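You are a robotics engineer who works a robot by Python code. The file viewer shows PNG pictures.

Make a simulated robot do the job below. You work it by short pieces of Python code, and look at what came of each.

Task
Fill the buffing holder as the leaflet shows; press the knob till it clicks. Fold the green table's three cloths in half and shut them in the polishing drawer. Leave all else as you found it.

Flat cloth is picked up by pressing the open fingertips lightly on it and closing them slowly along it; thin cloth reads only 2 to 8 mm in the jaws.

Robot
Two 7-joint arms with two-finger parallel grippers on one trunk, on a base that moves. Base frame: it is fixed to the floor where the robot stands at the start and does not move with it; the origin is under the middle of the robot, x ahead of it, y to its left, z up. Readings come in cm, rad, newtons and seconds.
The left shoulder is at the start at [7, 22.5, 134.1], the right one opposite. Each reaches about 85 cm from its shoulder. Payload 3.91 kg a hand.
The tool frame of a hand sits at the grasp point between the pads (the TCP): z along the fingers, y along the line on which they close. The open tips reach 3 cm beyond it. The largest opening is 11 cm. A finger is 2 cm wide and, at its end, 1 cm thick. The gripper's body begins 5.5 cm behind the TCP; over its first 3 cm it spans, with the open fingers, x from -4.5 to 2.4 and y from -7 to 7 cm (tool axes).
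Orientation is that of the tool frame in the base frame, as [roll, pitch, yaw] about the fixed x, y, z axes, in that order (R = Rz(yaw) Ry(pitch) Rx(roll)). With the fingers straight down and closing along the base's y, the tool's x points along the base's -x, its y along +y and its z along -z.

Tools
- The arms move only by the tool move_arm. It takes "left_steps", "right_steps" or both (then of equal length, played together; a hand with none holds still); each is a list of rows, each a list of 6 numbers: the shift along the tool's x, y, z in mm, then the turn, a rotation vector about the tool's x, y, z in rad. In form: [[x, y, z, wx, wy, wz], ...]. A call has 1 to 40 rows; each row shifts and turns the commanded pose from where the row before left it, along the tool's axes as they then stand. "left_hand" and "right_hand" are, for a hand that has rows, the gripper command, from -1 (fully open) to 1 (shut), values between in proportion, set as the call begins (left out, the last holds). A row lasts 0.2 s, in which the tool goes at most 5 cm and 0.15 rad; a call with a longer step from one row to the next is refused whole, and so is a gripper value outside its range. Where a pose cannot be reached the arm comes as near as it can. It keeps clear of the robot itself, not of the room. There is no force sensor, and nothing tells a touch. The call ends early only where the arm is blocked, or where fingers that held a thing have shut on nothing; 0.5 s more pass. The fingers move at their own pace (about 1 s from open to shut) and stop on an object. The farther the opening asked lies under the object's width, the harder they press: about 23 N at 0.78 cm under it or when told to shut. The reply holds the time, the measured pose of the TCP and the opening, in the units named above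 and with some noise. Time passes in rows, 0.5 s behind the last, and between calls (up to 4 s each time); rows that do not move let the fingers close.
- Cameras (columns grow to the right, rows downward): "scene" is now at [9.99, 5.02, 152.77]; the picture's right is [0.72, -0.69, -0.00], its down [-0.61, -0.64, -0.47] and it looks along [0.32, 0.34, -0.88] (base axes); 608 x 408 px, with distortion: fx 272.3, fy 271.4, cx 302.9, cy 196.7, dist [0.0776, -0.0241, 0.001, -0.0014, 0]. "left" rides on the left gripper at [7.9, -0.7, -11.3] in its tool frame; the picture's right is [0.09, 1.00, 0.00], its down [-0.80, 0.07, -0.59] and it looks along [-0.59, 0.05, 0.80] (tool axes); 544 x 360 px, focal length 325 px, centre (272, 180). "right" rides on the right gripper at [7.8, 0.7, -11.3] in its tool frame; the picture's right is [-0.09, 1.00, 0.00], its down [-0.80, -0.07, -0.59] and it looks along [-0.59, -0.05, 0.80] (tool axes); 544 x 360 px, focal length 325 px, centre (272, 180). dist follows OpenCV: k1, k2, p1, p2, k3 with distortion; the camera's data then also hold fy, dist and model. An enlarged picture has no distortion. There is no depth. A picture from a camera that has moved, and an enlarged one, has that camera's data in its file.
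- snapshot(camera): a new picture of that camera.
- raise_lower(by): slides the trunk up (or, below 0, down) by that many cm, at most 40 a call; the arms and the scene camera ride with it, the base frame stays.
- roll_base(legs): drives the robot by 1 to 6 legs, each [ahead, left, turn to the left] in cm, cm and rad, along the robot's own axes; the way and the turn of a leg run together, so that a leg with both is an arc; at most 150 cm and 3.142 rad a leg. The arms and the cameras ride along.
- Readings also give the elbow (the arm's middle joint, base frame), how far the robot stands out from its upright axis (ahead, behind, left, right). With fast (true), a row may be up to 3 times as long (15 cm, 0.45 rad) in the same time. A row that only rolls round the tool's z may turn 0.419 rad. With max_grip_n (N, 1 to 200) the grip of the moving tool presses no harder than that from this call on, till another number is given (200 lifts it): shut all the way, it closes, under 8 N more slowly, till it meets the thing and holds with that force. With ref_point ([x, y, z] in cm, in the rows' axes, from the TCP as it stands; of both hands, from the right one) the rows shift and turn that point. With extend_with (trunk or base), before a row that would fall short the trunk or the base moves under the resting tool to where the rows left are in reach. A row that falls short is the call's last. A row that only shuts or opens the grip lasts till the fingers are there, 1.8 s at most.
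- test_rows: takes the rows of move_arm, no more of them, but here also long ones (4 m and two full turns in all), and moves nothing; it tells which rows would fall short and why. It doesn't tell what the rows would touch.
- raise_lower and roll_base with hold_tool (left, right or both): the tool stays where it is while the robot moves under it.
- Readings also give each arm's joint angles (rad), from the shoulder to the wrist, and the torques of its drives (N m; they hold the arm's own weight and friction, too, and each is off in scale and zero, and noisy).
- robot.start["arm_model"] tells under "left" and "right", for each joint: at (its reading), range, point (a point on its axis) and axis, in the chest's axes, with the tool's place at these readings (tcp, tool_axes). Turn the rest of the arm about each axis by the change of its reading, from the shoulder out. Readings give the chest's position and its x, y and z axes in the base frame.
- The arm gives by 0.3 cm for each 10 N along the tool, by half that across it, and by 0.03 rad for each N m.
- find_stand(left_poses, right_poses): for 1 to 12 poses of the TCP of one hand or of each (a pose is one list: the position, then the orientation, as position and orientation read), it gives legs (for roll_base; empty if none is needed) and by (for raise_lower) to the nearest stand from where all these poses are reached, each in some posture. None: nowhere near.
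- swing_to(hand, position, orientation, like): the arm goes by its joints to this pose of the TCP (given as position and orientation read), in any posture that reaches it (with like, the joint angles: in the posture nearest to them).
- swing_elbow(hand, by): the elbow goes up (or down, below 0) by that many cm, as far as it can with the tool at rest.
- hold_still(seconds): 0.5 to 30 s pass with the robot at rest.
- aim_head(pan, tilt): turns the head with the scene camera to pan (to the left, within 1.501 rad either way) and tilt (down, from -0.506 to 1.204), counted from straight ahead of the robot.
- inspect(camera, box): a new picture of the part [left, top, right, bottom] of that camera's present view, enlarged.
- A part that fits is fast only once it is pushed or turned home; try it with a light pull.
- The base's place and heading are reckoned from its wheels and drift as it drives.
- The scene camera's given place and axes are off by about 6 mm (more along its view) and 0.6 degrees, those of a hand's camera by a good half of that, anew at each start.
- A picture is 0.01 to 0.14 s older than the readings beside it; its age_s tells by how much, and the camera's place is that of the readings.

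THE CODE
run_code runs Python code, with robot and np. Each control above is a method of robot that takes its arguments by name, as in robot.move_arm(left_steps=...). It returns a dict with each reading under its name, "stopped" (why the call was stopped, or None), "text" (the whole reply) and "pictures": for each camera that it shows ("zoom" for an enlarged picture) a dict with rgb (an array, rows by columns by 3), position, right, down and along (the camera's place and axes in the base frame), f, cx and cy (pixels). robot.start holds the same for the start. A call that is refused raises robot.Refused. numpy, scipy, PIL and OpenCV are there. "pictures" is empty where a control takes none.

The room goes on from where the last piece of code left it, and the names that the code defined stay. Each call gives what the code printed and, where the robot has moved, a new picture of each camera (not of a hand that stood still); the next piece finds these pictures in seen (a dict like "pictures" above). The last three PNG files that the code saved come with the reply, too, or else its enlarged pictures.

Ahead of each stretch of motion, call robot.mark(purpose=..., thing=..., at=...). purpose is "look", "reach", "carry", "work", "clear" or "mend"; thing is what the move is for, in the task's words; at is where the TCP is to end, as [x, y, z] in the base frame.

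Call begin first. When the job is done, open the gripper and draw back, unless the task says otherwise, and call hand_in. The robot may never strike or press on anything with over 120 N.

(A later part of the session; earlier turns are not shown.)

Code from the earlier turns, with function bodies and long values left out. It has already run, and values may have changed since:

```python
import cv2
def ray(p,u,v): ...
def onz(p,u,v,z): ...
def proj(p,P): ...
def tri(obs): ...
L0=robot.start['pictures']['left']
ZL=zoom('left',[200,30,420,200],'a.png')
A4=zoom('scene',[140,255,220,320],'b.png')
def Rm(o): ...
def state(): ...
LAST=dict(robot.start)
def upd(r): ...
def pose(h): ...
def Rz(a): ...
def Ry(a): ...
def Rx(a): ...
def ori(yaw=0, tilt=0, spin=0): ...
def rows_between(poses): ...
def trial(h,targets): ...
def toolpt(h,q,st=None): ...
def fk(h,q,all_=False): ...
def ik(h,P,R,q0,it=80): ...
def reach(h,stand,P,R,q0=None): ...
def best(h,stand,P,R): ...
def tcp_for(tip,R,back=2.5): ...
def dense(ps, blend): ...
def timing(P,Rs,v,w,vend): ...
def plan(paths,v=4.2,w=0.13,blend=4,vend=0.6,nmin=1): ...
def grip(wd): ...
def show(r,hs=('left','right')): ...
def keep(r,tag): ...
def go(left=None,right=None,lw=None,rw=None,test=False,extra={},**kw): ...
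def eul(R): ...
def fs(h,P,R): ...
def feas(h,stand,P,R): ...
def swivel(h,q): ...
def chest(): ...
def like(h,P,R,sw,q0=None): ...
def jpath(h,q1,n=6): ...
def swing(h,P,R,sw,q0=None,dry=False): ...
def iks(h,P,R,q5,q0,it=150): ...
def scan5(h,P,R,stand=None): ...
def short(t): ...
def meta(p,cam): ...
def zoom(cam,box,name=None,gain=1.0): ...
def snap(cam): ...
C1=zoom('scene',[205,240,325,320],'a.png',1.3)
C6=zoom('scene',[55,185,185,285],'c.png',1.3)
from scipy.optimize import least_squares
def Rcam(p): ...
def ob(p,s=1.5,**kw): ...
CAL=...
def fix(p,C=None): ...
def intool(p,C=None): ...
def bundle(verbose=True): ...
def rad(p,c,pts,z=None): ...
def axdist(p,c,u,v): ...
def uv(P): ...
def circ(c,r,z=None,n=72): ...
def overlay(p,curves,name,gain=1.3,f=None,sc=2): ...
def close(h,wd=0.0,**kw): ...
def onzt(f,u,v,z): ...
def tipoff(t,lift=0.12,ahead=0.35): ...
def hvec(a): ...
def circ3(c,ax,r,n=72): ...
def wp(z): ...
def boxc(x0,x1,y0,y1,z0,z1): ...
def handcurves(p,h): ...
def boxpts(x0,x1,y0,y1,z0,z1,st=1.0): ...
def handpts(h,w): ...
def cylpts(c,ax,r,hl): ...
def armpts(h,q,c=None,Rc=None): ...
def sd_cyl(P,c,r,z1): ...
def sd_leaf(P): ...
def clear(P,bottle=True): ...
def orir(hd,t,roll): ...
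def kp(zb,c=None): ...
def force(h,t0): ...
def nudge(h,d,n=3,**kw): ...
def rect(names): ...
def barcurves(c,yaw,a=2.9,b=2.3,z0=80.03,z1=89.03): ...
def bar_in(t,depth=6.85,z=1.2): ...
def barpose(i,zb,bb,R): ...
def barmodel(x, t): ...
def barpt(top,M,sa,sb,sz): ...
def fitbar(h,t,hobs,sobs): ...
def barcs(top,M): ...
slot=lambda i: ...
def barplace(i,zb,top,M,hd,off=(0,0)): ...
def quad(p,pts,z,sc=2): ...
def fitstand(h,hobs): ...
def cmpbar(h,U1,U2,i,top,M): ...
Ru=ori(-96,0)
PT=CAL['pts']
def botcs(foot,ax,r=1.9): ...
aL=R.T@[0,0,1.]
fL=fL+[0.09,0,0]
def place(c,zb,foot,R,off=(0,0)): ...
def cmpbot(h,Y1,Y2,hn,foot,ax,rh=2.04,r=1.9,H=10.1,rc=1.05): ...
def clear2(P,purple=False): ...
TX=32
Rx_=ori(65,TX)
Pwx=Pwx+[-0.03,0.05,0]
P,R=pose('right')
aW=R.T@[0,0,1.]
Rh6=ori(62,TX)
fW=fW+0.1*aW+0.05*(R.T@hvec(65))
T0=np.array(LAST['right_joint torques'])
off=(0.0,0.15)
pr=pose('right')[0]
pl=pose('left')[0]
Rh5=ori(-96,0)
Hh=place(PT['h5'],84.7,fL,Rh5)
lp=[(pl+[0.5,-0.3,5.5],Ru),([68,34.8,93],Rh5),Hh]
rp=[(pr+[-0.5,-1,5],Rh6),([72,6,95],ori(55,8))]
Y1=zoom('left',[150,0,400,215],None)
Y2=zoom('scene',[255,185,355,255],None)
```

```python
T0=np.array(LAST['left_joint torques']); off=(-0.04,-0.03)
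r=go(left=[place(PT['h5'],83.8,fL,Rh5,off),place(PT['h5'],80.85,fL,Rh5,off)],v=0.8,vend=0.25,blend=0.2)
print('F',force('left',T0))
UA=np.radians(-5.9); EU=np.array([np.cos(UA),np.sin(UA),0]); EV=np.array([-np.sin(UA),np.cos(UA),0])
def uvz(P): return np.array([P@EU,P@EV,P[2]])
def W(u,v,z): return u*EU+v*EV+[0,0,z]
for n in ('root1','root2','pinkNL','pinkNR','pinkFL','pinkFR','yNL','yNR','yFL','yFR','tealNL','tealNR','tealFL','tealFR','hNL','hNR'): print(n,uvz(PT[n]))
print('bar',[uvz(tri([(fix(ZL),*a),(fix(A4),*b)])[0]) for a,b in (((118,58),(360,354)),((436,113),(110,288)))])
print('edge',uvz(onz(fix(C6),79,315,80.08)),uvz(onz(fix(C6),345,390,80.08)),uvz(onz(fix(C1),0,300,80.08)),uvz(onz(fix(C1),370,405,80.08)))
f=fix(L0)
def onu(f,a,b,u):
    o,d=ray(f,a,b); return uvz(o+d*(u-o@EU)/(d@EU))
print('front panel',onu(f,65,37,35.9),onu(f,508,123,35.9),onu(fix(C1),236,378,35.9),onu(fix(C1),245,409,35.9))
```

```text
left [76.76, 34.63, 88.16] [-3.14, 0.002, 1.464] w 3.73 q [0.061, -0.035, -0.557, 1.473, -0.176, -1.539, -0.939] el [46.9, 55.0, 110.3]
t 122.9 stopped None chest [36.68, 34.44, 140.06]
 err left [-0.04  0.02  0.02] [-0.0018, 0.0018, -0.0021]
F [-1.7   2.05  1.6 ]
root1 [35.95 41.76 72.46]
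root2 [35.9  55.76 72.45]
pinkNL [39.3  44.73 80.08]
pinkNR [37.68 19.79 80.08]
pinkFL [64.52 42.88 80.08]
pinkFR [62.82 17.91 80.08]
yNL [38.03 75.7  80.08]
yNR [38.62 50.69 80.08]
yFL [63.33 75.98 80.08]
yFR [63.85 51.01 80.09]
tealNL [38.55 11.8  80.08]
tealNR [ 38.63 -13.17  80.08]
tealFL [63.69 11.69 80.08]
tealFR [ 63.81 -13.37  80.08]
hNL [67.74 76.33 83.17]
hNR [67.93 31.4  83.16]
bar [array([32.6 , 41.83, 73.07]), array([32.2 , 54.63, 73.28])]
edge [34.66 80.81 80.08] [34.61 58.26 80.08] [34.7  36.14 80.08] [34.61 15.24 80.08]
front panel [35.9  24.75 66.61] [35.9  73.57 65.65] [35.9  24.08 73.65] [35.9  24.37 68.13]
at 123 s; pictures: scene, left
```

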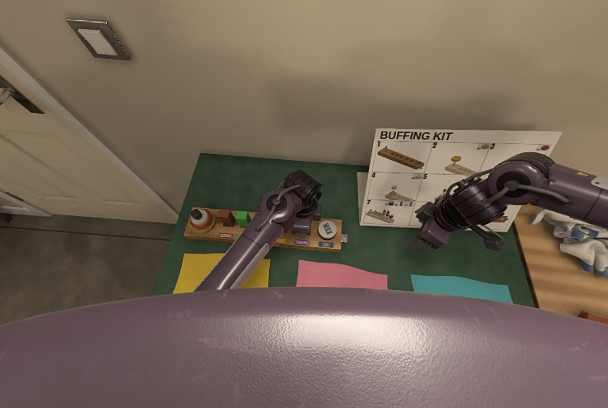

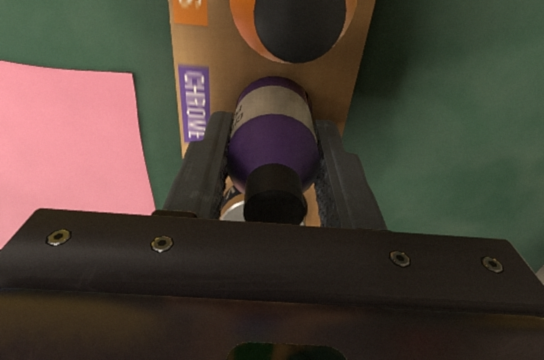

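```python
pl=pose('left')[0]
lp=[(pl+[0,0,6.5],Rh5),(pl+[-3,6,9],Rh5)]
go(left=lp,test=True,blend=2)
robot.mark(purpose='clear',thing='chrome polish',at=list(map(float,lp[-1][0])))
r=close('left',5.2)
r=go(left=lp,blend=2)
def drive_to(P,th):
    x,y,h=LAST['robot x, y, heading']; d=Rz(-h)@(np.array([P[0]-x,P[1]-y,0])); dth=th-h
    # a leg with a turn is an arc: take the turn out of the chord
    k=1 if abs(dth)<1e-4 else (dth/2)/np.sin(dth/2); v=Rz(-dth/2)@d*k
    return [float(v[0]),float(v[1]),float(dth)]
leg=drive_to(W(-1,30,0),UA); print(leg)
robot.mark(purpose='reach',thing='polishing drawer',at=list(map(float,W(32.4,48.8,72.5))))
r=upd(robot.roll_base(legs=[leg])); STAND=2; show(r); print(r['robot x, y, heading'],uvz(np.array([*r['robot x, y, heading'][:2],0])))
```

```text
rows 6 every row is in reach
left [76.77, 34.65, 88.09] [-3.14, 0.002, 1.464] w 5.21 q [0.061, -0.035, -0.557, 1.47, -0.176, -1.538, -0.939] el [46.9, 55.0, 110.3]
t 123.7 stopped None chest [36.68, 34.44, 140.06]
left [73.71, 40.62, 97.23] [3.14, 0.003, 1.473] w 5.21 q [-0.117, 0.01, -0.433, 1.909, -0.157, -1.796, -1.08] el [41.7, 56.7, 110.1]
t 125.3 stopped None chest [36.62, 34.47, 140.12]
 err left [-0.05 -0.01  0.07] [-0.0031, -0.0013, 0.0069]
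[-33.847340958048406, -6.5198753138934125, -0.09997442586766545]
left [39.84, 32.16, 97.2] [3.142, 0.002, 1.377] w 5.21 q [-0.115, 0.012, -0.433, 1.908, -0.157, -1.798, -1.079] el [9.6, 51.2, 110.1]
right [34.78, -2.23, 94.9] [-3.14, 0.143, -2.278] w 6.57 q [0.796, 1.265, -1.381, 1.969, -0.979, -0.354, 1.141] el [12.0, -21.9, 132.8]
t 128.2 stopped None chest [2.3, 29.61, 140.12]
[1.66, 29.91, -0.102] [-1.42 29.92  0.  ]
at 128 s; pictures: scene, right, left
```

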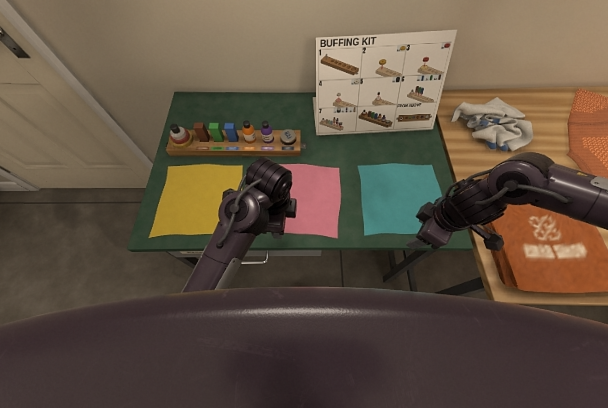

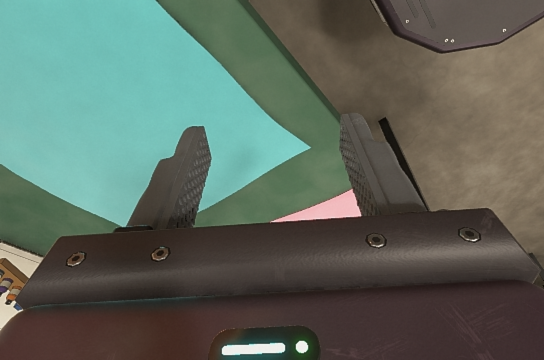

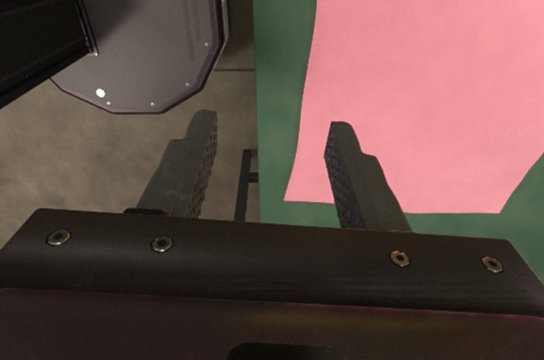

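```python
S4=meta(seen['scene'],'scene'); L4=meta(seen['left'],'left'); R4=meta(seen['right'],'right')
AA=zoom('scene',[155,100,315,185],'a.png',1.3); AB=zoom('scene',[120,155,300,280],'b.png',1.3); AC=zoom('scene',[290,145,470,265],'c.png',1.3)
```

```text
at 128 s; pictures: a.png, b.png, c.png
```

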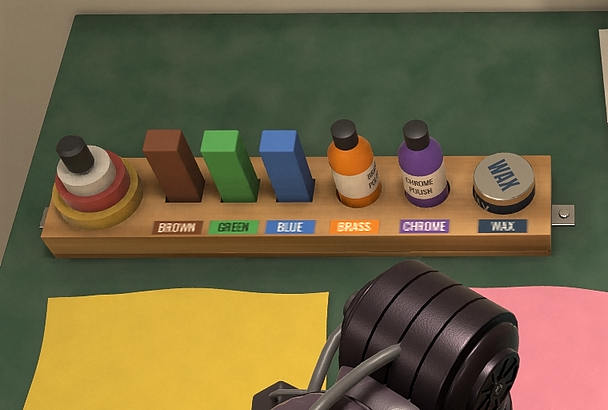

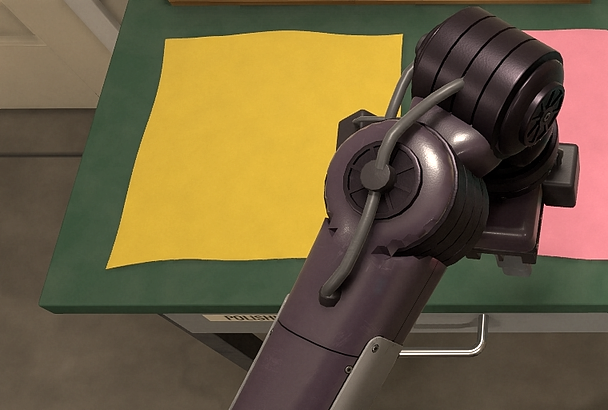

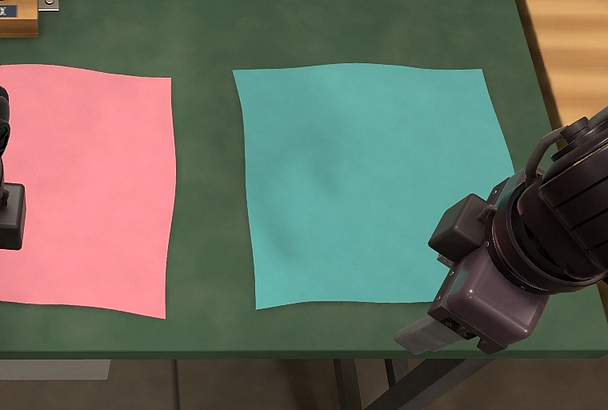

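```python
def register(obs):
    def res(x):
        CAL['stand'][STAND]=x
        return np.concatenate([(proj(fix(p),PT[n] if isinstance(n,str) else n)-[u,v])/np.hypot(1.2,p['f']*0.001) for p,n,u,v in obs])
    s=least_squares(res,CAL['stand'].get(STAND,np.zeros(3)),loss='soft_l1',x_scale=[1,1,0.02]); CAL['stand'][STAND]=s.x; print('stand',np.round(s.x,4).tolist(),s.fun)
register([(AA,'hNL',41,236),(AA,'hNR',552,237),(AA,'hFR',551,156),(AA,'tabFL',76,14),(AA,'yFL',48,298),(AA,'yFR',329,292),(AB,'yFL',165,38),(AB,'yFR',403,34),(AB,'yNL',106,269),
 (AC,'pinkFR',171,78),(AC,'pinkNR',166,319),(AC,'tealFL',233,70),(AC,'tealFR',482,68),(AC,'tealNL',256,310),(L4,'pinkNR',285,201),(L4,'pinkFR',499,213),(R4,'tealNL',311,148)])
C0=np.array([60,35,0.])
def toR(P):
    s=CAL['stand'][STAND]; return Rz(-s[2])@(np.array(P,float)-C0-[s[0],s[1],0])+C0
def toW(P):
    s=CAL['stand'][STAND]; return Rz(s[2])@(np.array(P,float)-C0)+C0+[s[0],s[1],0]
def T(u,v,z): return toR(W(u,v,z))
def TR_(R): return Rz(UA-CAL['stand'][STAND][2])@R
def tp(h): return uvz(toW(pose(h)[0]))
def TP(u,v,z,hd,tilt=0,spin=0): return T(u,v,z),TR_(ori(hd,tilt,spin))
print(tp('left'),tp('right'))
f=fix(AB)
for z in (72,72.5,73): print(z,uvz(onz(f,440,352,z)),uvz(onz(f,483,330,z)))
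tl=38; zd=np.array([np.sin(np.radians(tl)),0,-np.cos(np.radians(tl))])
def HP(u,back=0,t=tl,v=48.8):
    zd=np.array([np.sin(np.radians(t)),0,-np.cos(np.radians(t))]); p=np.array([u,v,72.5])-zd*(1.3+back); return TP(*p,0,t,90)
lp=[TP(28,42,93,0,10,90),TP(22,48.8,84,0,30,90),HP(32.4,6),HP(32.4)]
go(left=lp,test=True,blend=3); go(left=lp+[HP(6)],test=True,blend=[3,3,3,0.1]); go(left=lp+[HP(2)],test=True,blend=[3,3,3,0.1])
for u in (32.4,6): scan5('left',*HP(u))
```

```text
stand [-0.0501, -0.0642, 0.0011] [-0.25  0.16 -1.8  -1.93 -0.15 -0.52  0.38  0.13  0.31 -0.24 -0.01  0.23
  0.45  0.68  0.1   0.38  0.02 -0.01  0.01  0.16 -0.13 -0.22 -0.34  0.64
  0.43  1.15  0.11 -0.37 -0.37 -0.66  1.1   0.05 -0.42 -1.48]
[36.29 35.99 97.2 ] [34.83  1.26 94.9 ]
72 [32.45 45.75 72.  ] [34.62 41.72 72.  ]
72.5 [32.32 45.66 72.5 ] [34.48 41.65 72.5 ]
73 [32.2  45.56 73.  ] [34.35 41.58 73.  ]
rows 12 every row is in reach
rows 18 every row is in reach
rows 19 every row is in reach
   [ 1.14 -0.19 -2.55  1.6  -0.9  -1.05  2.38] 33.75 elbow(chest) [ 32.72  15.73 -13.5 ]
   [ 1.46 -0.38 -2.55  1.75 -0.6  -0.83  2.72] 39.37 elbow(chest) [33.79 10.14 -4.59]
   [ 1.44 -0.38 -2.55  1.9  -0.3  -1.04  2.22] 44.49 elbow(chest) [33.71 10.14 -5.06]
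   [ 1.3  -0.01 -2.55  1.7   0.   -1.06  1.58] 34.75 elbow(chest) [35.21 21.   -9.41]
   [-0.41  0.29 -0.48  1.36  0.3  -0.28 -1.18] 0.0 elbow(chest) [ -3.07  29.95 -27.33]
   [ 0.38  0.65 -1.86  1.33  0.6  -0.67 -0.15] 0.13 elbow(chest) [ 15.4   39.02 -23.38]
   [ 0.52  0.65 -2.2   1.3   0.9  -0.8  -0.13] 7.93 elbow(chest) [ 17.99  39.34 -22.01]
   [ 0.56 -0.08 -2.55  1.41 -0.9  -1.49  2.31] 19.75 elbow(chest) [ 21.28  18.81 -26.  ]
   [ 0.62 -0.04 -2.55  1.49 -0.6  -1.52  2.03] 21.38 elbow(chest) [ 22.88  20.16 -25.19]
   [ 0.68 -0.01 -2.55  1.56 -0.3  -1.54  1.78] 24.54 elbow(chest) [ 24.41  20.92 -24.2 ]
   [ 0.75 -0.   -2.55  1.64  0.   -1.55  1.55] 28.86 elbow(chest) [ 25.89  21.17 -23.06]
   [-0.97  0.13 -0.29  1.39  0.3   0.24 -1.39] 0.0 elbow(chest) [-16.83  25.69 -18.34]
   [-0.87  0.33 -0.61  1.35  0.6   0.15 -1.12] 0.0 elbow(chest) [-14.13  30.93 -19.83]
   [-0.65  0.5  -1.06  1.29  0.9  -0.05 -0.83] 0.0 elbow(chest) [ -8.83  35.27 -22.19]
at 128 s; pictures: scene
```

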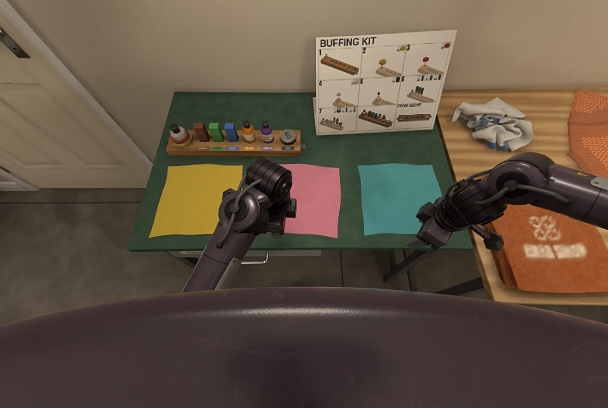

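```python
robot.mark(purpose='reach',thing='polishing drawer handle',at=list(map(float,HP(32.35)[0])))
lp=[TP(28,42,93,0,10,90),TP(23,48.8,84,0,32,90),HP(32.35,4.5)]
r=go(left=lp,lw=2.8,blend=4)
AD=zoom('left',[130,0,420,215],None)
bar=np.array([W(32.35,v,72.5) for v in (42.8,54.8)])
overlay(AD,[bar,np.array([W(34.65,v,80.08) for v in (20,35,50)]),np.array([W(35.9,41.76,72.45),W(32.35,41.76,72.45)])],'a.png',1.5)
```

```text
left [33.82, 45.74, 77.09] [2.477, 0.002, 1.466] w 2.81 q [-0.237, 0.654, -1.04, 1.545, 0.581, -0.487, -0.78] el [8.1, 68.9, 115.8]
t 130.8 stopped None chest [2.32, 29.76, 140.15]
 err left [0.11 0.06 0.02] [-0.0021, -0.0012, -0.0007]
at 131 s; pictures: scene, left, a.png
```

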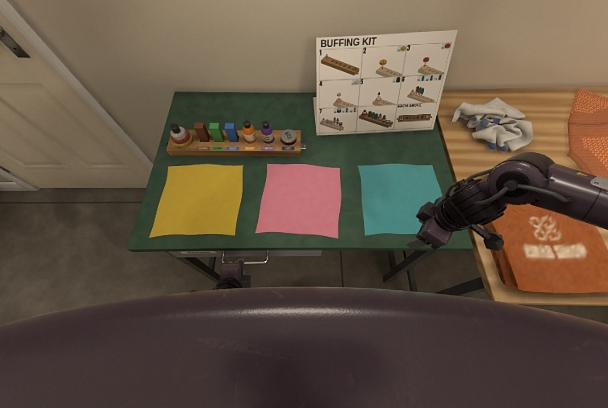

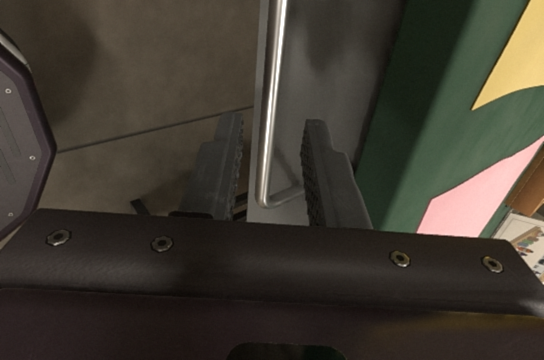

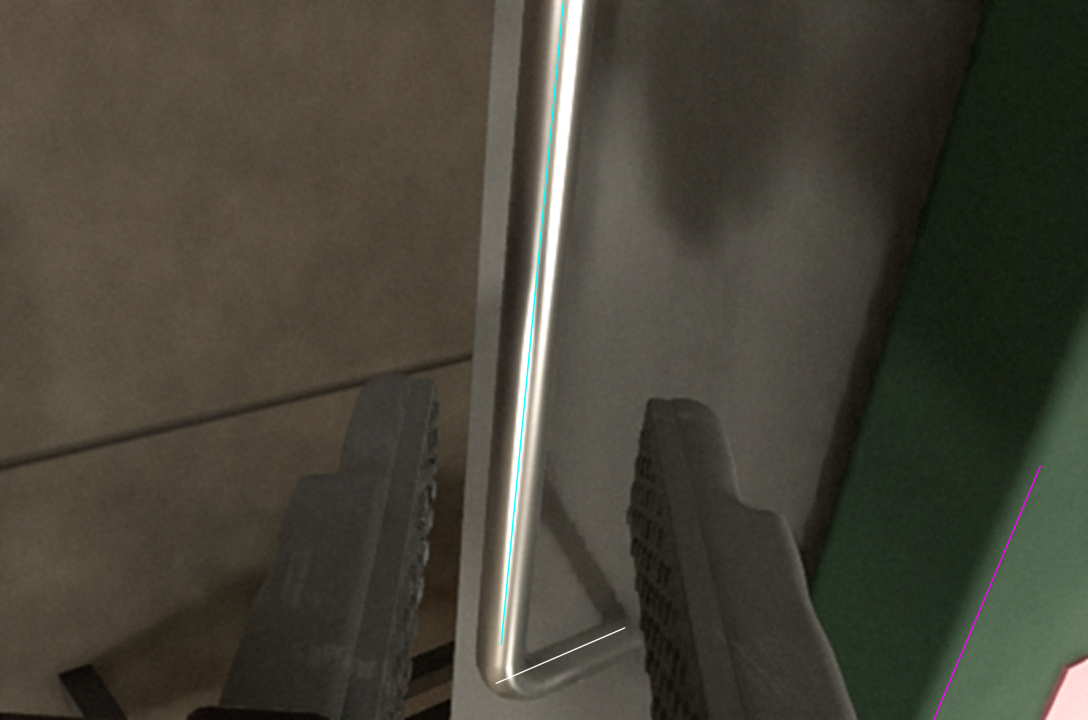

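```python
r=go(left=[HP(32.35)],v=2.0,vend=0.35)
r=close('left'); T0=np.array(LAST['left_joint torques'])
robot.mark(purpose='work',thing='polishing drawer',at=list(map(float,HP(12.35)[0])))
r=go(left=[HP(12.35)],v=2.2,vend=0.4)
print(tp('left'),LAST['left_joint torques'],T0)
AE=zoom('scene',[130,215,350,330],'a.png',1.8)
```

```text
left [36.36, 45.38, 73.52] [2.477, 0.002, 1.466] w 2.81 q [-0.159, 0.555, -1.025, 1.349, 0.503, -0.421, -0.74] el [9.6, 66.2, 113.9]
t 132.1 stopped None chest [2.33, 29.73, 140.15]
 err left [-0.1  -0.01 -0.  ] [-0.0021, -0.0012, -0.0007]
left [36.44, 45.3, 73.55] [2.477, 0.005, 1.47] w 0.99 q [-0.159, 0.553, -1.023, 1.349, 0.503, -0.421, -0.737] el [9.6, 66.1, 113.9]
t 133.0 stopped None chest [2.35, 29.72, 140.15]
left [16.51, 47.31, 73.57] [2.482, 0.007, 1.464] w 0.99 q [-0.475, 0.578, -1.187, 1.36, 0.881, -0.223, -0.771] el [1.5, 67.4, 116.6]
t 135.4 stopped None chest [2.23, 29.68, 140.16]
 err left [-0.06 -0.16  0.05] [-0.0066, 0.0043, -0.0027]
[11.51 48.64 73.57] [-5.3, 5.17, -0.49, 2.64, 0.91, -0.83, -0.56] [ 0.63  2.83  1.05  4.82  0.24 -0.11 -0.29]
at 135 s; pictures: scene, left, a.png
```

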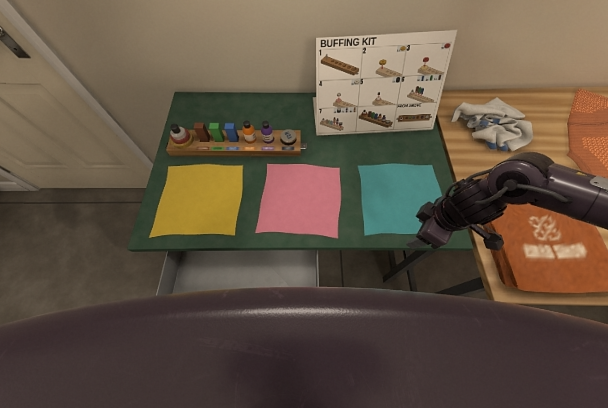

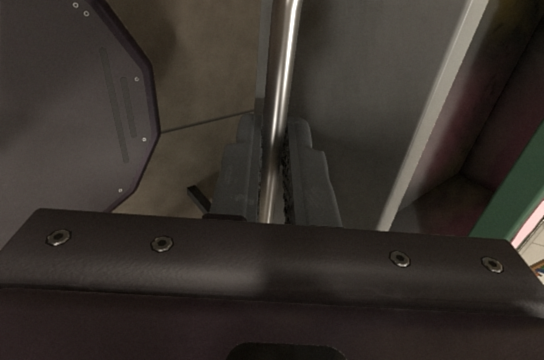

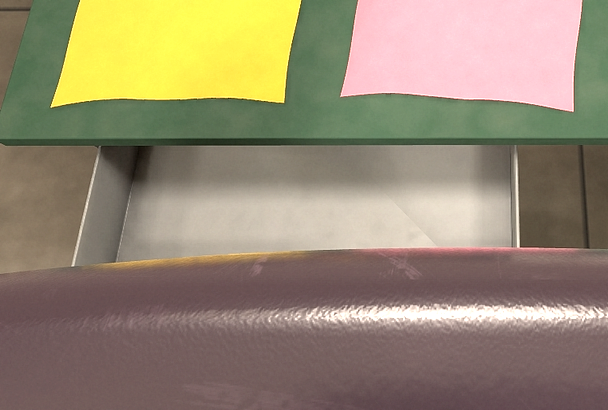

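```python
L5=meta(seen['left'],'left')
AF=zoom('left',[350,0,544,240],'a.png',3.0)
def onv(f,a,b,v):
    o,d=ray(f,a,b); return uvz(o+d*(v-o@EV)/(d@EV))
f=fix(AE)
for z in (66.5,67.5,68.5): print('floor-left',z,uvz(onz(f,138,147,z)),uvz(onz(f,117,260,z)),'right',uvz(onz(f,511,147,z)))
for z in (76,77): print('top-left',z,uvz(onz(f,99,147,z)),uvz(onz(f,74,265,z)),'right',uvz(onz(f,514,147,z)),uvz(onz(f,519,247,z)))
f=fix(L5)
for v in (25.5,26): print('back corner',onv(f,462,175,v),'floor edge',onv(f,400,209,v))
print('front top',onu(f,470,0,15.9),onu(f,487,0,16.9),onu(f,378,230,15.9),'bottom',onu(f,271,0,15.9))
```

```text
floor-left 66.5 [37.63 71.64 66.5 ] [24.42 71.31 66.5 ] right [37.75 26.   66.5 ]
floor-left 67.5 [37.34 71.18 67.5 ] [24.27 70.85 67.5 ] right [37.46 26.04 67.5 ]
floor-left 68.5 [37.05 70.72 68.5 ] [24.13 70.4  68.5 ] right [37.17 26.08 68.5 ]
top-left 76 [34.87 71.58 76.  ] [22.53 71.3  76.  ] right [34.99 26.04 76.  ] [24.47 25.72 76.  ]
top-left 77 [34.58 71.07 77.  ] [22.39 70.8  77.  ] right [34.69 26.08 77.  ] [24.3  25.76 77.  ]
back corner [62.29 25.5  67.32] floor edge [44.02 25.5  66.66]
back corner [61.34 26.   67.56] floor edge [43.37 26.   66.91]
front top [15.9  55.08 76.76] [16.9  55.09 76.84] [15.9  45.26 76.83] bottom [15.9  53.48 67.07]
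at 135 s; pictures: a.png
```

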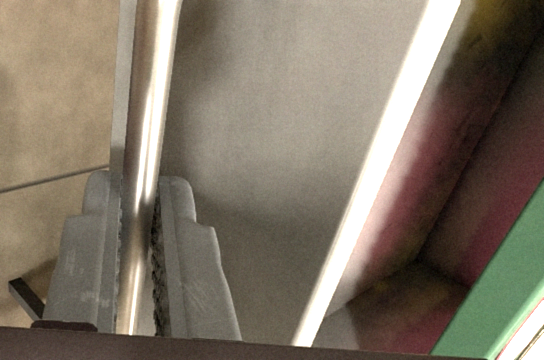

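```python
robot.mark(purpose='work',thing='polishing drawer',at=list(map(float,HP(4.35)[0])))
r=go(left=[HP(4.35)],v=1.0,vend=0.3)
print(tp('left'),LAST['left_joint torques'])
AG=zoom('scene',[245,150,355,250],'a.png',1.2)
```

```text
left [8.58, 48.1, 73.57] [2.475, 0.003, 1.47] w 0.99 q [-0.588, 0.511, -1.22, 1.232, 1.004, -0.094, -0.738] el [-1.8, 66.0, 117.3]
t 137.5 stopped None chest [2.16, 29.56, 140.16]
 err left [-0.03 -0.2   0.05] [-0.0033, -0.003, 0.0033]
[ 3.54 48.6  73.57] [-8.19, 6.91, 0.11, -0.38, 1.77, -1.7, -0.52]
at 137 s; pictures: scene, left, a.png
```

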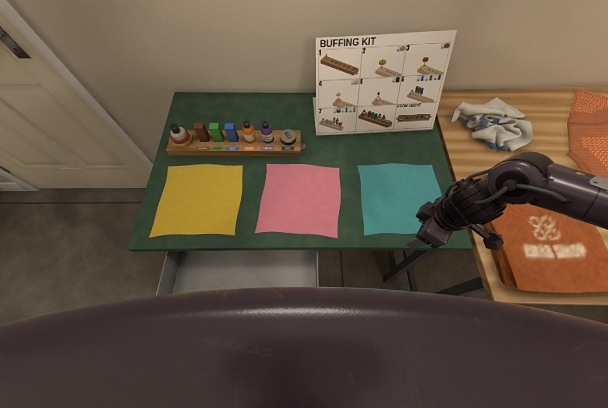

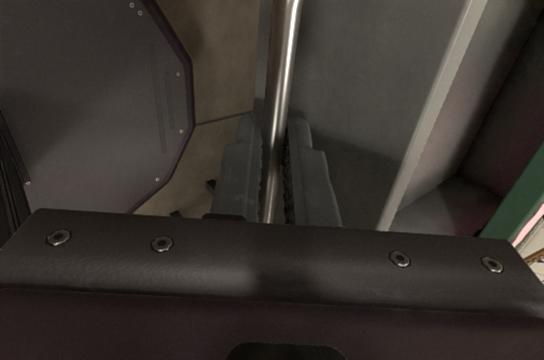

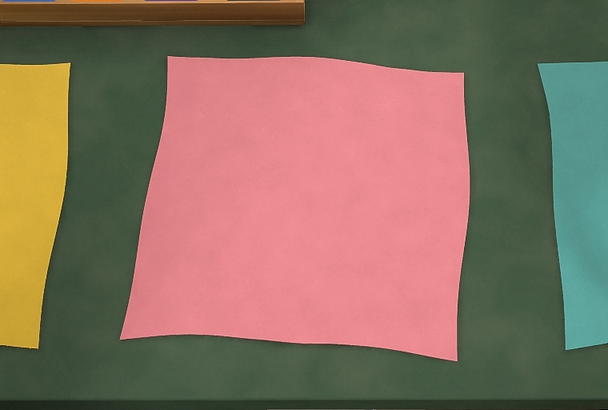

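```python
def mask_of(p,col):
    hsv=cv2.cvtColor(p['rgb'],cv2.COLOR_RGB2HSV).astype(int); H,S_,V=hsv[...,0],hsv[...,1],hsv[...,2]
    m={'pink':((H>165)|(H<6))&(S_>50)&(V>70),'yellow':(H>17)&(H<30)&(S_>150)&(V>80),'teal':(H>78)&(H<100)&(S_>70)&(V>70)}[col]
    n,lab,st,_=cv2.connectedComponentsWithStats(m.astype(np.uint8)); k=1+np.argmax(st[1:,4]); return (lab==k).astype(np.uint8)
def outline(p,col,z=80.1):
    c=max(cv2.findContours(mask_of(p,col),cv2.RETR_EXTERNAL,cv2.CHAIN_APPROX_NONE)[0],key=len)[:,0]; f=fix(p)
    return np.array([uvz(onz(f,a,b,z))[:2] for a,b in c])
def span(O,v):
    s=O[np.abs(O[:,1]-v)<0.25]; return s[:,0].min(),s[:,0].max()
O=outline(AG,'pink')
for v in np.arange(20.3,43,2.0): a,b=span(O,v); print(round(v,1),round(a,2),round(b,2),'mid',round((a+b)/2,2))
s=O[np.abs(O[:,0]-51.4)<0.25]; print('sides',s[:,1].min(),s[:,1].max())
CH=-3.8
lp=[HP(4.35,6),TP(12,45,92,0,12,90),TP(40,40.5,93,0,0,90+3.8),TP(51.9,39.3,87,0,0,93.8)]
go(left=lp,test=True)
Pr,Rr_=TP(50.8,23.3,87,0,0,-86.2); scan5('right',Pr,Rr_)
go(right=[TP(42,15,94,0,3,-80),(Pr,Rr_)],test=True);
```

```text
20.3 37.73 62.94 mid 50.34
22.3 38.11 63.15 mid 50.63
24.3 38.49 63.45 mid 50.97
26.3 38.8 63.85 mid 51.33
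28.3 38.95 64.26 mid 51.61
30.3 39.03 64.47 mid 51.75
32.3 39.1 64.57 mid 51.84
34.3 39.33 64.47 mid 51.9
36.3 39.49 64.37 mid 51.93
38.3 39.64 64.38 mid 52.01
40.3 39.71 64.48 mid 52.1
42.3 39.55 64.59 mid 52.07
sides 18.14866848585123 43.70848708745996
rows 18 every row is in reach
   [ 1.29  0.05 -2.19  0.91 -0.9   0.13  1.07] 0.0 elbow(chest) [ 35.29 -22.42  -9.33]
   [ 1.44 -0.08 -2.55  1.01 -0.6   0.34  1.41] 2.48 elbow(chest) [ 36.07 -19.23  -5.44]
   [ 1.61 -0.18 -2.55  1.17 -0.3   0.43  1.7 ] 19.41 elbow(chest) [ 36.06 -16.19  -0.49]
   [ 1.81 -0.28 -2.55  1.39  0.    0.42  1.93] 33.43 elbow(chest) [ 34.75 -13.21   5.31]
   [ 2.01 -0.38 -2.55  1.59  0.3   0.37  2.08] 44.44 elbow(chest) [ 32.22 -10.47  10.21]
   [ 2.2  -0.38 -2.55  1.74  0.6   0.33  2.14] 53.23 elbow(chest) [ 29.79 -10.47  14.91]
   [ 2.39 -0.38 -2.55  1.91  0.9   0.29  2.07] 62.68 elbow(chest) [ 26.67 -10.48  18.89]
rows 10 every row is in reach
at 137 s; pictures: scene
```

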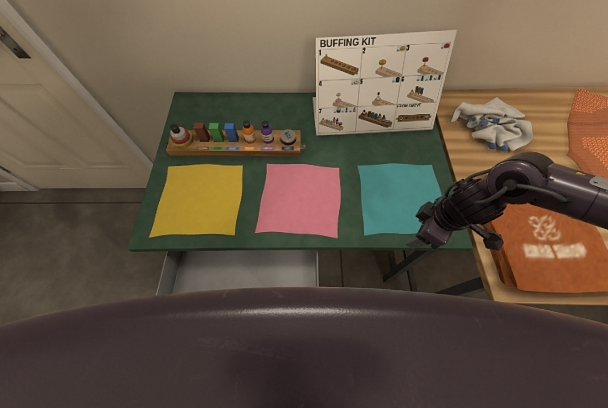

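```python
Pr,Rr_=TP(50.7,22.8,90,0,0,-85.7)
for q5 in (0,-0.4):
    q,e=like('right',Pr,Rr_,q5,[0.3,-0.1,-0.3,1.2,0,-1.45,-1.2]); print(q,e); jpath('right',q,8)
```

```text
[ 0.31 -0.11 -0.32  1.2   0.   -1.53 -1.15] 0.0005161750128123799
   [34.65 -2.35 94.96] z [ 0.1   0.11 -0.99] elbow [ 11.9  -22.28 132.57]
   [44.83  2.41 95.92] z [ 0.34  0.11 -0.93] elbow [ 15.27 -19.96 128.4 ]
   [53.    6.62 98.11] z [ 0.53  0.09 -0.84] elbow [ 17.77 -16.64 124.27]
   [ 58.76   9.3  100.12] z [ 0.63  0.03 -0.78] elbow [ 19.36 -12.47 120.44]
   [ 61.82  10.52 100.52] z [ 0.63 -0.06 -0.77] elbow [ 20.07  -7.61 117.15]
   [61.92 11.32 98.54] z [ 0.52 -0.13 -0.84] elbow [ 19.98  -2.27 114.61]
   [58.87 13.23 94.53] z [ 0.3  -0.12 -0.95] elbow [ 19.2    3.37 112.99]
   [52.81 17.54 90.  ] z [-0. -0. -1.] elbow [ 17.92   9.09 112.41]
[ 0.34 -0.08 -0.28  1.17 -0.4  -1.52 -0.8 ] 0.00015271809327376516
   [34.65 -2.35 94.96] z [ 0.1   0.11 -0.99] elbow [ 11.9  -22.28 132.57]
   [44.04  1.58 95.74] z [ 0.31  0.09 -0.95] elbow [ 15.25 -20.02 128.53]
   [51.64  5.33 97.46] z [ 0.47  0.07 -0.88] elbow [ 17.79 -16.81 124.53]
   [57.07  8.08 98.99] z [ 0.55  0.02 -0.83] elbow [ 19.47 -12.78 120.82]
   [60.09  9.79 99.22] z [ 0.55 -0.05 -0.83] elbow [ 20.32  -8.09 117.6 ]
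   [60.46 11.19 97.5 ] z [ 0.46 -0.09 -0.88] elbow [ 20.4   -2.92 115.07]
   [58.03 13.42 94.05] z [ 0.27 -0.09 -0.96] elbow [ 19.8    2.55 113.38]
   [52.81 17.54 90.  ] z [-0. -0. -1.] elbow [ 18.68   8.12 112.65]
at 137 s; pictures: none, as the robot has not moved
```

```python
robot.mark(purpose='clear',thing='polishing drawer handle',at=list(map(float,HP(4.35,6)[0])))
r=close('left',2.8)
CH=-4.3
def hands(uc,vc,z,ang=0,half=8.2,pitch=0,zr=None):
    # both hands on a line across the cloth, closing along the depth; ang: turn of that line (deg); pitch: fingers lean to the back
    d=np.array([-np.sin(np.radians(ang)),np.cos(np.radians(ang))])
    L=TP(uc+half*d[0],vc+half*d[1],z,ang,pitch,90); Rr=TP(uc-half*d[0],vc-half*d[1],z if zr is None else zr,ang,pitch,-90); return L,Rr
PK=(51.33,31.0)
L_,R_=hands(*PK,89,CH)
robot.mark(purpose='reach',thing='pink cloth',at=list(map(float,hands(*PK,83,CH)[0][0])))
r=go(left=[HP(4.35,6),TP(12,45,92,0,12,90),TP(40,40.5,93,0,0,93.8),L_])
q,e=like('right',*R_,-0.2,[0.3,-0.1,-0.3,1.2,0,-1.45,-1.2])
r=upd(robot.swing_to(hand='right',position=R_[0].tolist(),orientation=eul(R_[1]),like=q.tolist())); show(r,['right'])
L_,R_=hands(*PK,83.7,CH)
r=go(left=[L_],right=[R_],lw=4.5,rw=4.5,v=2.0,vend=0.3)
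TL0=np.array(LAST['left_joint torques']); TR0=np.array(LAST['right_joint torques']); print(tp('left'),tp('right'))
```

```text
left [8.65, 48.51, 73.44] [2.475, -0.014, 1.47] w 2.77 q [-0.588, 0.506, -1.218, 1.225, 1.012, -0.103, -0.75] el [-1.9, 65.9, 117.2]
t 139.2 stopped None chest [2.18, 29.74, 140.16]
left [55.7, 33.59, 88.86] [3.142, 0.004, 1.386] w 2.77 q [0.323, -0.094, -0.264, 1.168, 0.003, -1.499, -1.379] el [22.1, 47.1, 112.5]
t 143.7 stopped None chest [2.5, 29.61, 140.11]
 err left [-0.05 -0.11 -0.14] [-0.0039, 0.0011, -0.0057]
right [52.84, 17.61, 89.01] [3.138, 0.002, -1.751] w 6.57 q [0.312, -0.08, -0.29, 1.192, -0.274, -1.511, -0.918] el [18.0, 8.6, 112.3]
t 147.1 stopped None chest [2.58, 29.81, 140.07]
left [55.76, 33.62, 83.74] [-3.136, -0.005, 1.394] w 4.49 q [0.367, -0.117, -0.265, 0.958, 0.07, -1.344, -1.426] el [23.3, 46.3, 113.1]
right [52.88, 17.52, 83.68] [-3.14, 0.002, -1.751] w 4.49 q [0.36, -0.066, -0.337, 0.99, -0.246, -1.335, -0.913] el [19.2, 8.2, 112.8]
t 148.9 stopped None chest [2.6, 29.82, 140.11]
 err left [ 0.01 -0.08  0.04] [0.0059, 0.0046, 0.0024]
 err right [ 0.06 -0.04 -0.02] [0.0017, -0.0019, -0.0011]
[51.97 39.1  83.74] [50.78 22.79 83.68]
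at 149 s; pictures: scene, right, left
```

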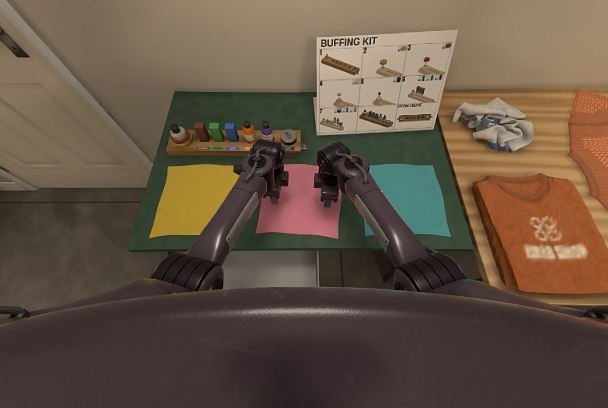

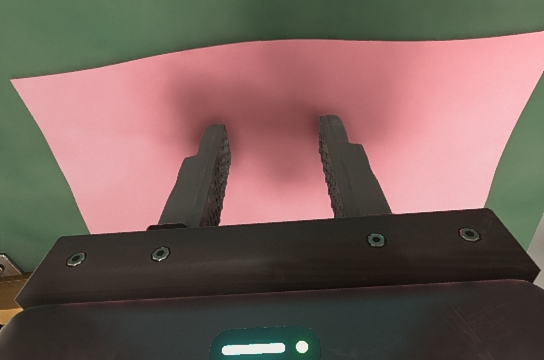

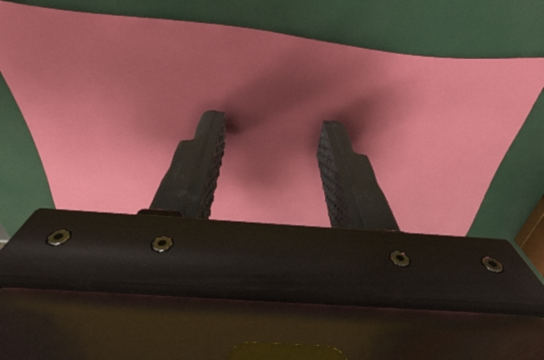

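```python
def nudge2(dl,dr,n=3,**kw):
    a={}; p0={h:pose(h)[0] for h in('left','right')}
    for h,d in (('left',dl),('right',dr)):
        R=pose(h)[1]; a[h+'_steps']=[[*map(float,R.T@np.array(d,float)*10/n),0,0,0]]*n
    r=upd(robot.move_arm(**a,**kw))
    for h,t0 in (('left',TL0),('right',TR0)): print(h,tp(h),'moved',pose(h)[0]-p0[h],'w',r[h+'_gripper_width'],'F',force(h,t0))
    print(r['stopped']); return r
robot.mark(purpose='work',thing='pink cloth',at=list(map(float,hands(*PK,83,CH)[0][0])))
r=nudge2([0,0,-0.79],[0,0,-0.73],4)
```

```text
left [51.93 39.07 83.13] moved [-0.04 -0.03 -0.61] w 4.46 F [ 2.38 -1.52 -5.84]
right [50.77 22.78 83.07] moved [-0.01 -0.01 -0.61] w 4.49 F [ 2.01  1.15 -3.58]
None
at 150 s; pictures: scene, right, left
```

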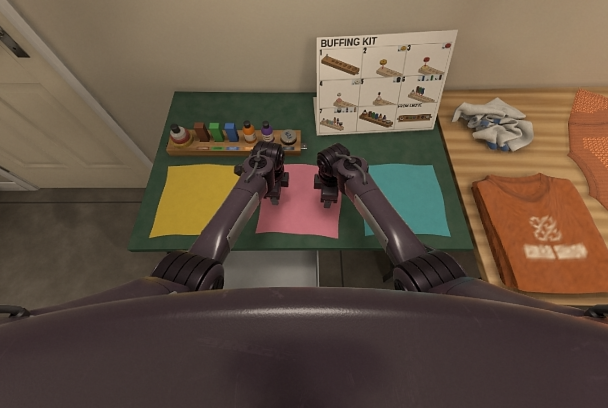

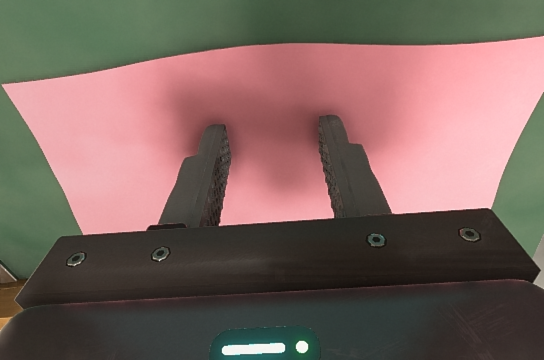

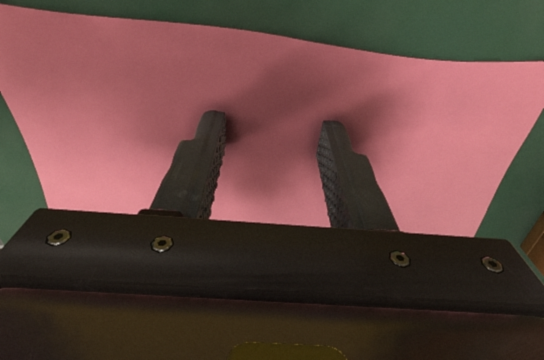

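```python
r=nudge2([0,0,0],[0,0,0],1,left_hand=1,right_hand=1,max_grip_n=7.5); print(r['clock'])
BA1=zoom('left',[150,20,400,200],'a.png',1.4); BA2=zoom('right',[150,20,400,200],'b.png',1.0); BA3=zoom('scene',[245,150,355,250],'c.png',1.2)
```

```text
left [51.97 39.04 83.13] moved [ 0.04 -0.03  0.  ] w 0.23 F [-1.61 -0.13 -3.28]
right [50.78 22.85 83.06] moved [ 0.02  0.07 -0.01] w 0.23 F [ 0.78  0.46 -3.09]
None
153.6
at 154 s; pictures: scene, right, left, a.png, b.png, c.png
```

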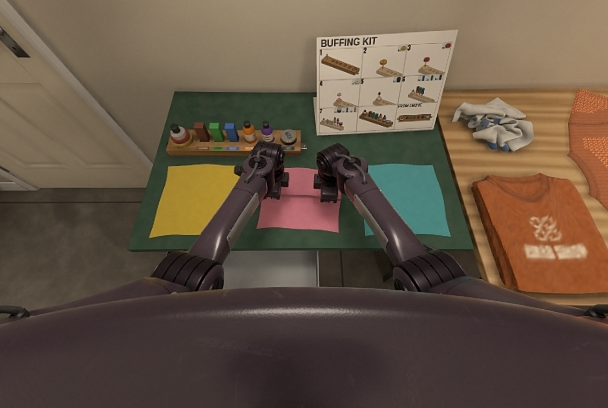

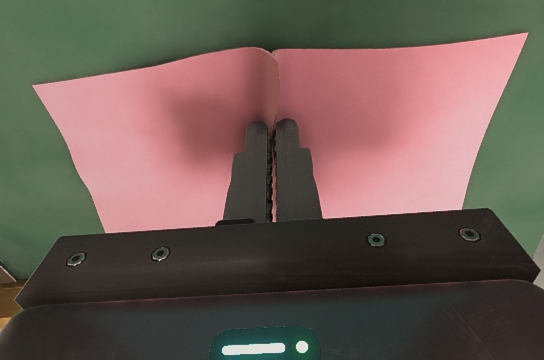

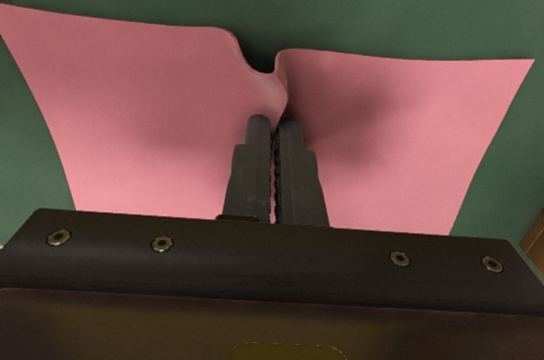

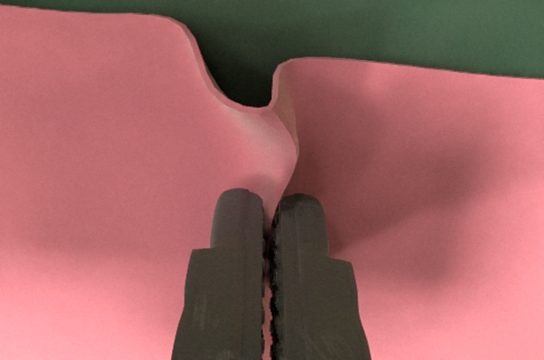

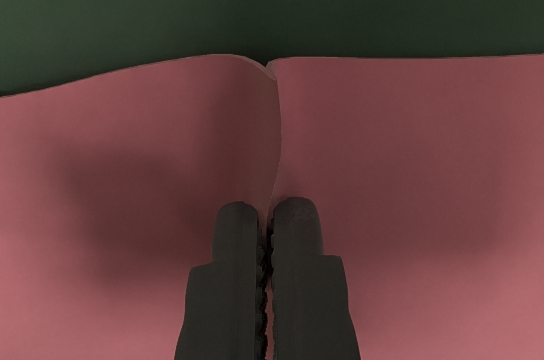

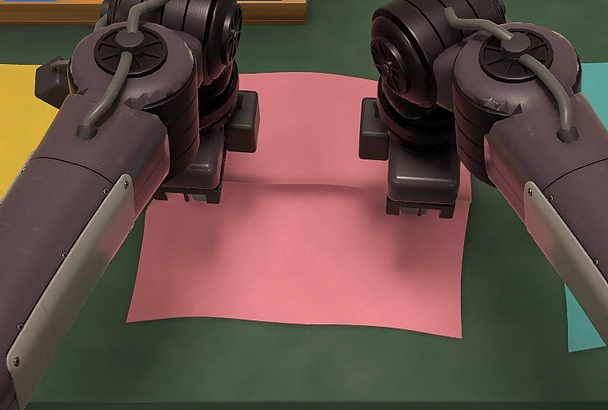

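```python
Rp_=meta(seen['right'],'right'); Lp_=meta(seen['left'],'left')
for n,p,a,b in (('pinkFR',Rp_,33,84),('pinkNR',Rp_,528,33),('pinkFL',Lp_,533,59),('pinkNL',BA3,127,322),('pinkNR',BA3,462,338)): print(n,uvz(onz(fix(p),a,b,80.1))-uvz(PT[n]))
path=[hands(51.6,31,89,CH),hands(55,31,95.5,0)]
go(left=[p[0] for p in path],right=[p[1] for p in path],test=True)
r=go(left=[p[0] for p in path],right=[p[1] for p in path],v=1.8,vend=0.4,extra=dict(max_grip_n=200))
BA3=zoom('scene',[235,130,365,250],'c.png',1.2)
```

```text
pinkFR [-1.71  0.37  0.02]
pinkNR [ 1.87 -0.06  0.02]
pinkFL [-1.66 -0.27  0.02]
pinkNL [ 1.48 -0.26  0.02]
pinkNR [ 1.9  -0.22  0.02]
rows 6 every row is in reach
left [58.8, 33.45, 95.37] [-3.142, 0.004, 1.463] w 0.23 q [0.419, -0.112, -0.255, 1.22, 0.07, -1.648, -1.372] el [24.6, 46.3, 113.7]
right [57.08, 17.11, 95.38] [-3.142, 0.002, -1.675] w 0.23 q [0.449, -0.129, -0.206, 1.173, -0.353, -1.637, -0.974] el [21.7, 9.6, 114.2]
t 156.0 stopped None chest [2.64, 29.82, 140.1]
 err left [ 0.01  0.05 -0.13] [-0.004, 0.0, -0.0037]
 err right [-0.    0.02 -0.12] [0.002, 0.0002, -0.0001]
at 156 s; pictures: scene, right, left, c.png
```

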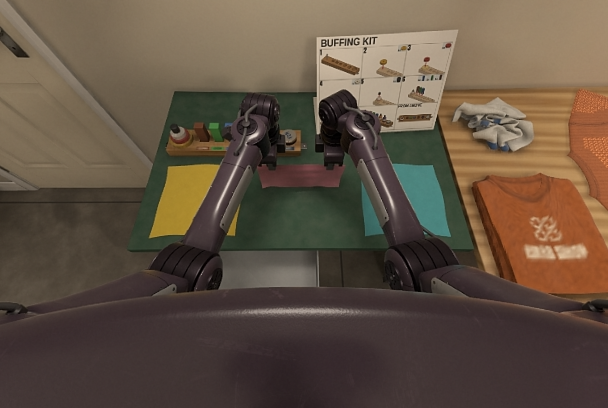

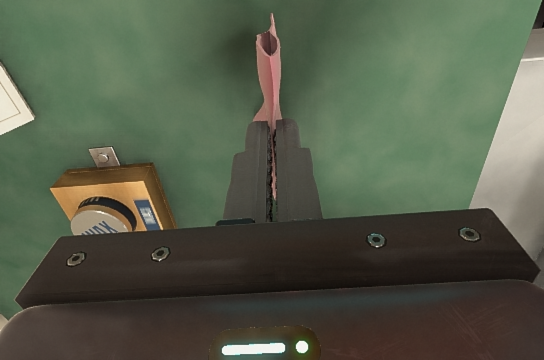

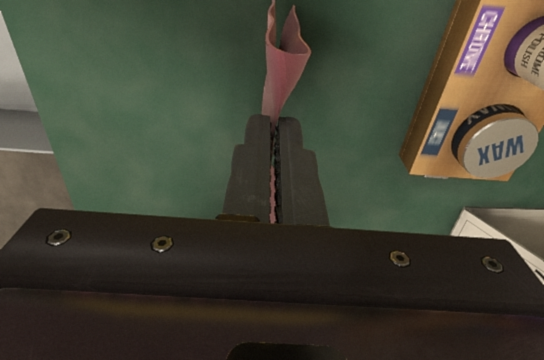

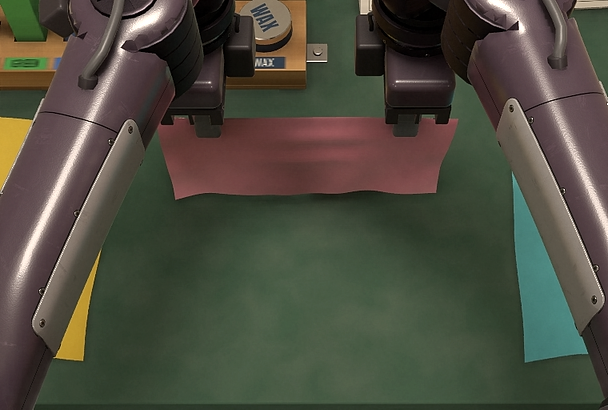

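```python
def tips(u,v,z,pitch=0,half=8.2):
    t=np.radians(pitch); return hands(u-3*np.sin(t),v,z+3*np.cos(t),0,half,pitch)
def go2(path,**kw): return go(left=[p[0] for p in path],right=[p[1] for p in path],**kw)
lay=[tips(53,31,90.3,3),tips(43,31,82.0,20)]
stow=[tips(32,37,81.5,15),tips(24,40,76.5,10),tips(17,40,69.5,10)]
go2(lay,test=True); go2(lay+stow,test=True);
```

```text
rows 7 every row is in reach
rows 14 every row is in reach
at 158 s; pictures: scene
```

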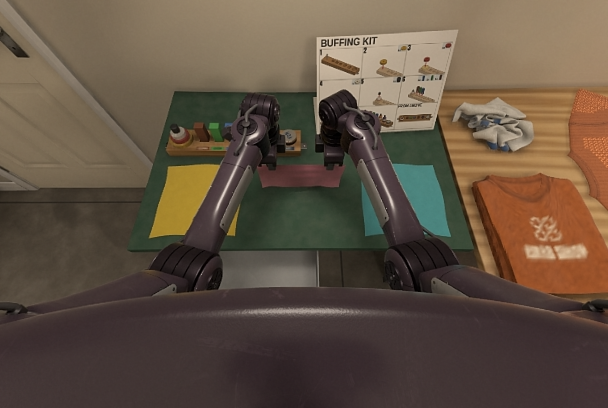

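```python
robot.mark(purpose='work',thing='pink cloth',at=list(map(float,lay[-1][0][0])))
r=go2(lay,v=1.6,vend=0.4)
BA4=zoom('scene',[245,160,355,250],'c.png',1.2)
```

```text
left [45.76, 34.75, 84.86] [2.794, 0.0, 1.468] w 0.23 q [-0.11, 0.147, -0.55, 1.581, 0.269, -1.101, -1.258] el [10.0, 55.0, 110.3]
right [44.07, 18.34, 84.78] [-2.789, 0.0, -1.674] w 0.23 q [0.044, 0.305, -0.764, 1.562, 0.014, -1.131, -0.77] el [8.7, -1.2, 111.2]
t 160.5 stopped None chest [2.36, 29.83, 140.13]
 err left [-0.07 -0.01  0.04] [0.0002, 0.0015, 0.0013]
 err right [-0.06 -0.11 -0.04] [-0.0004, -0.0035, 0.0009]
at 161 s; pictures: scene, right, left, c.png
```

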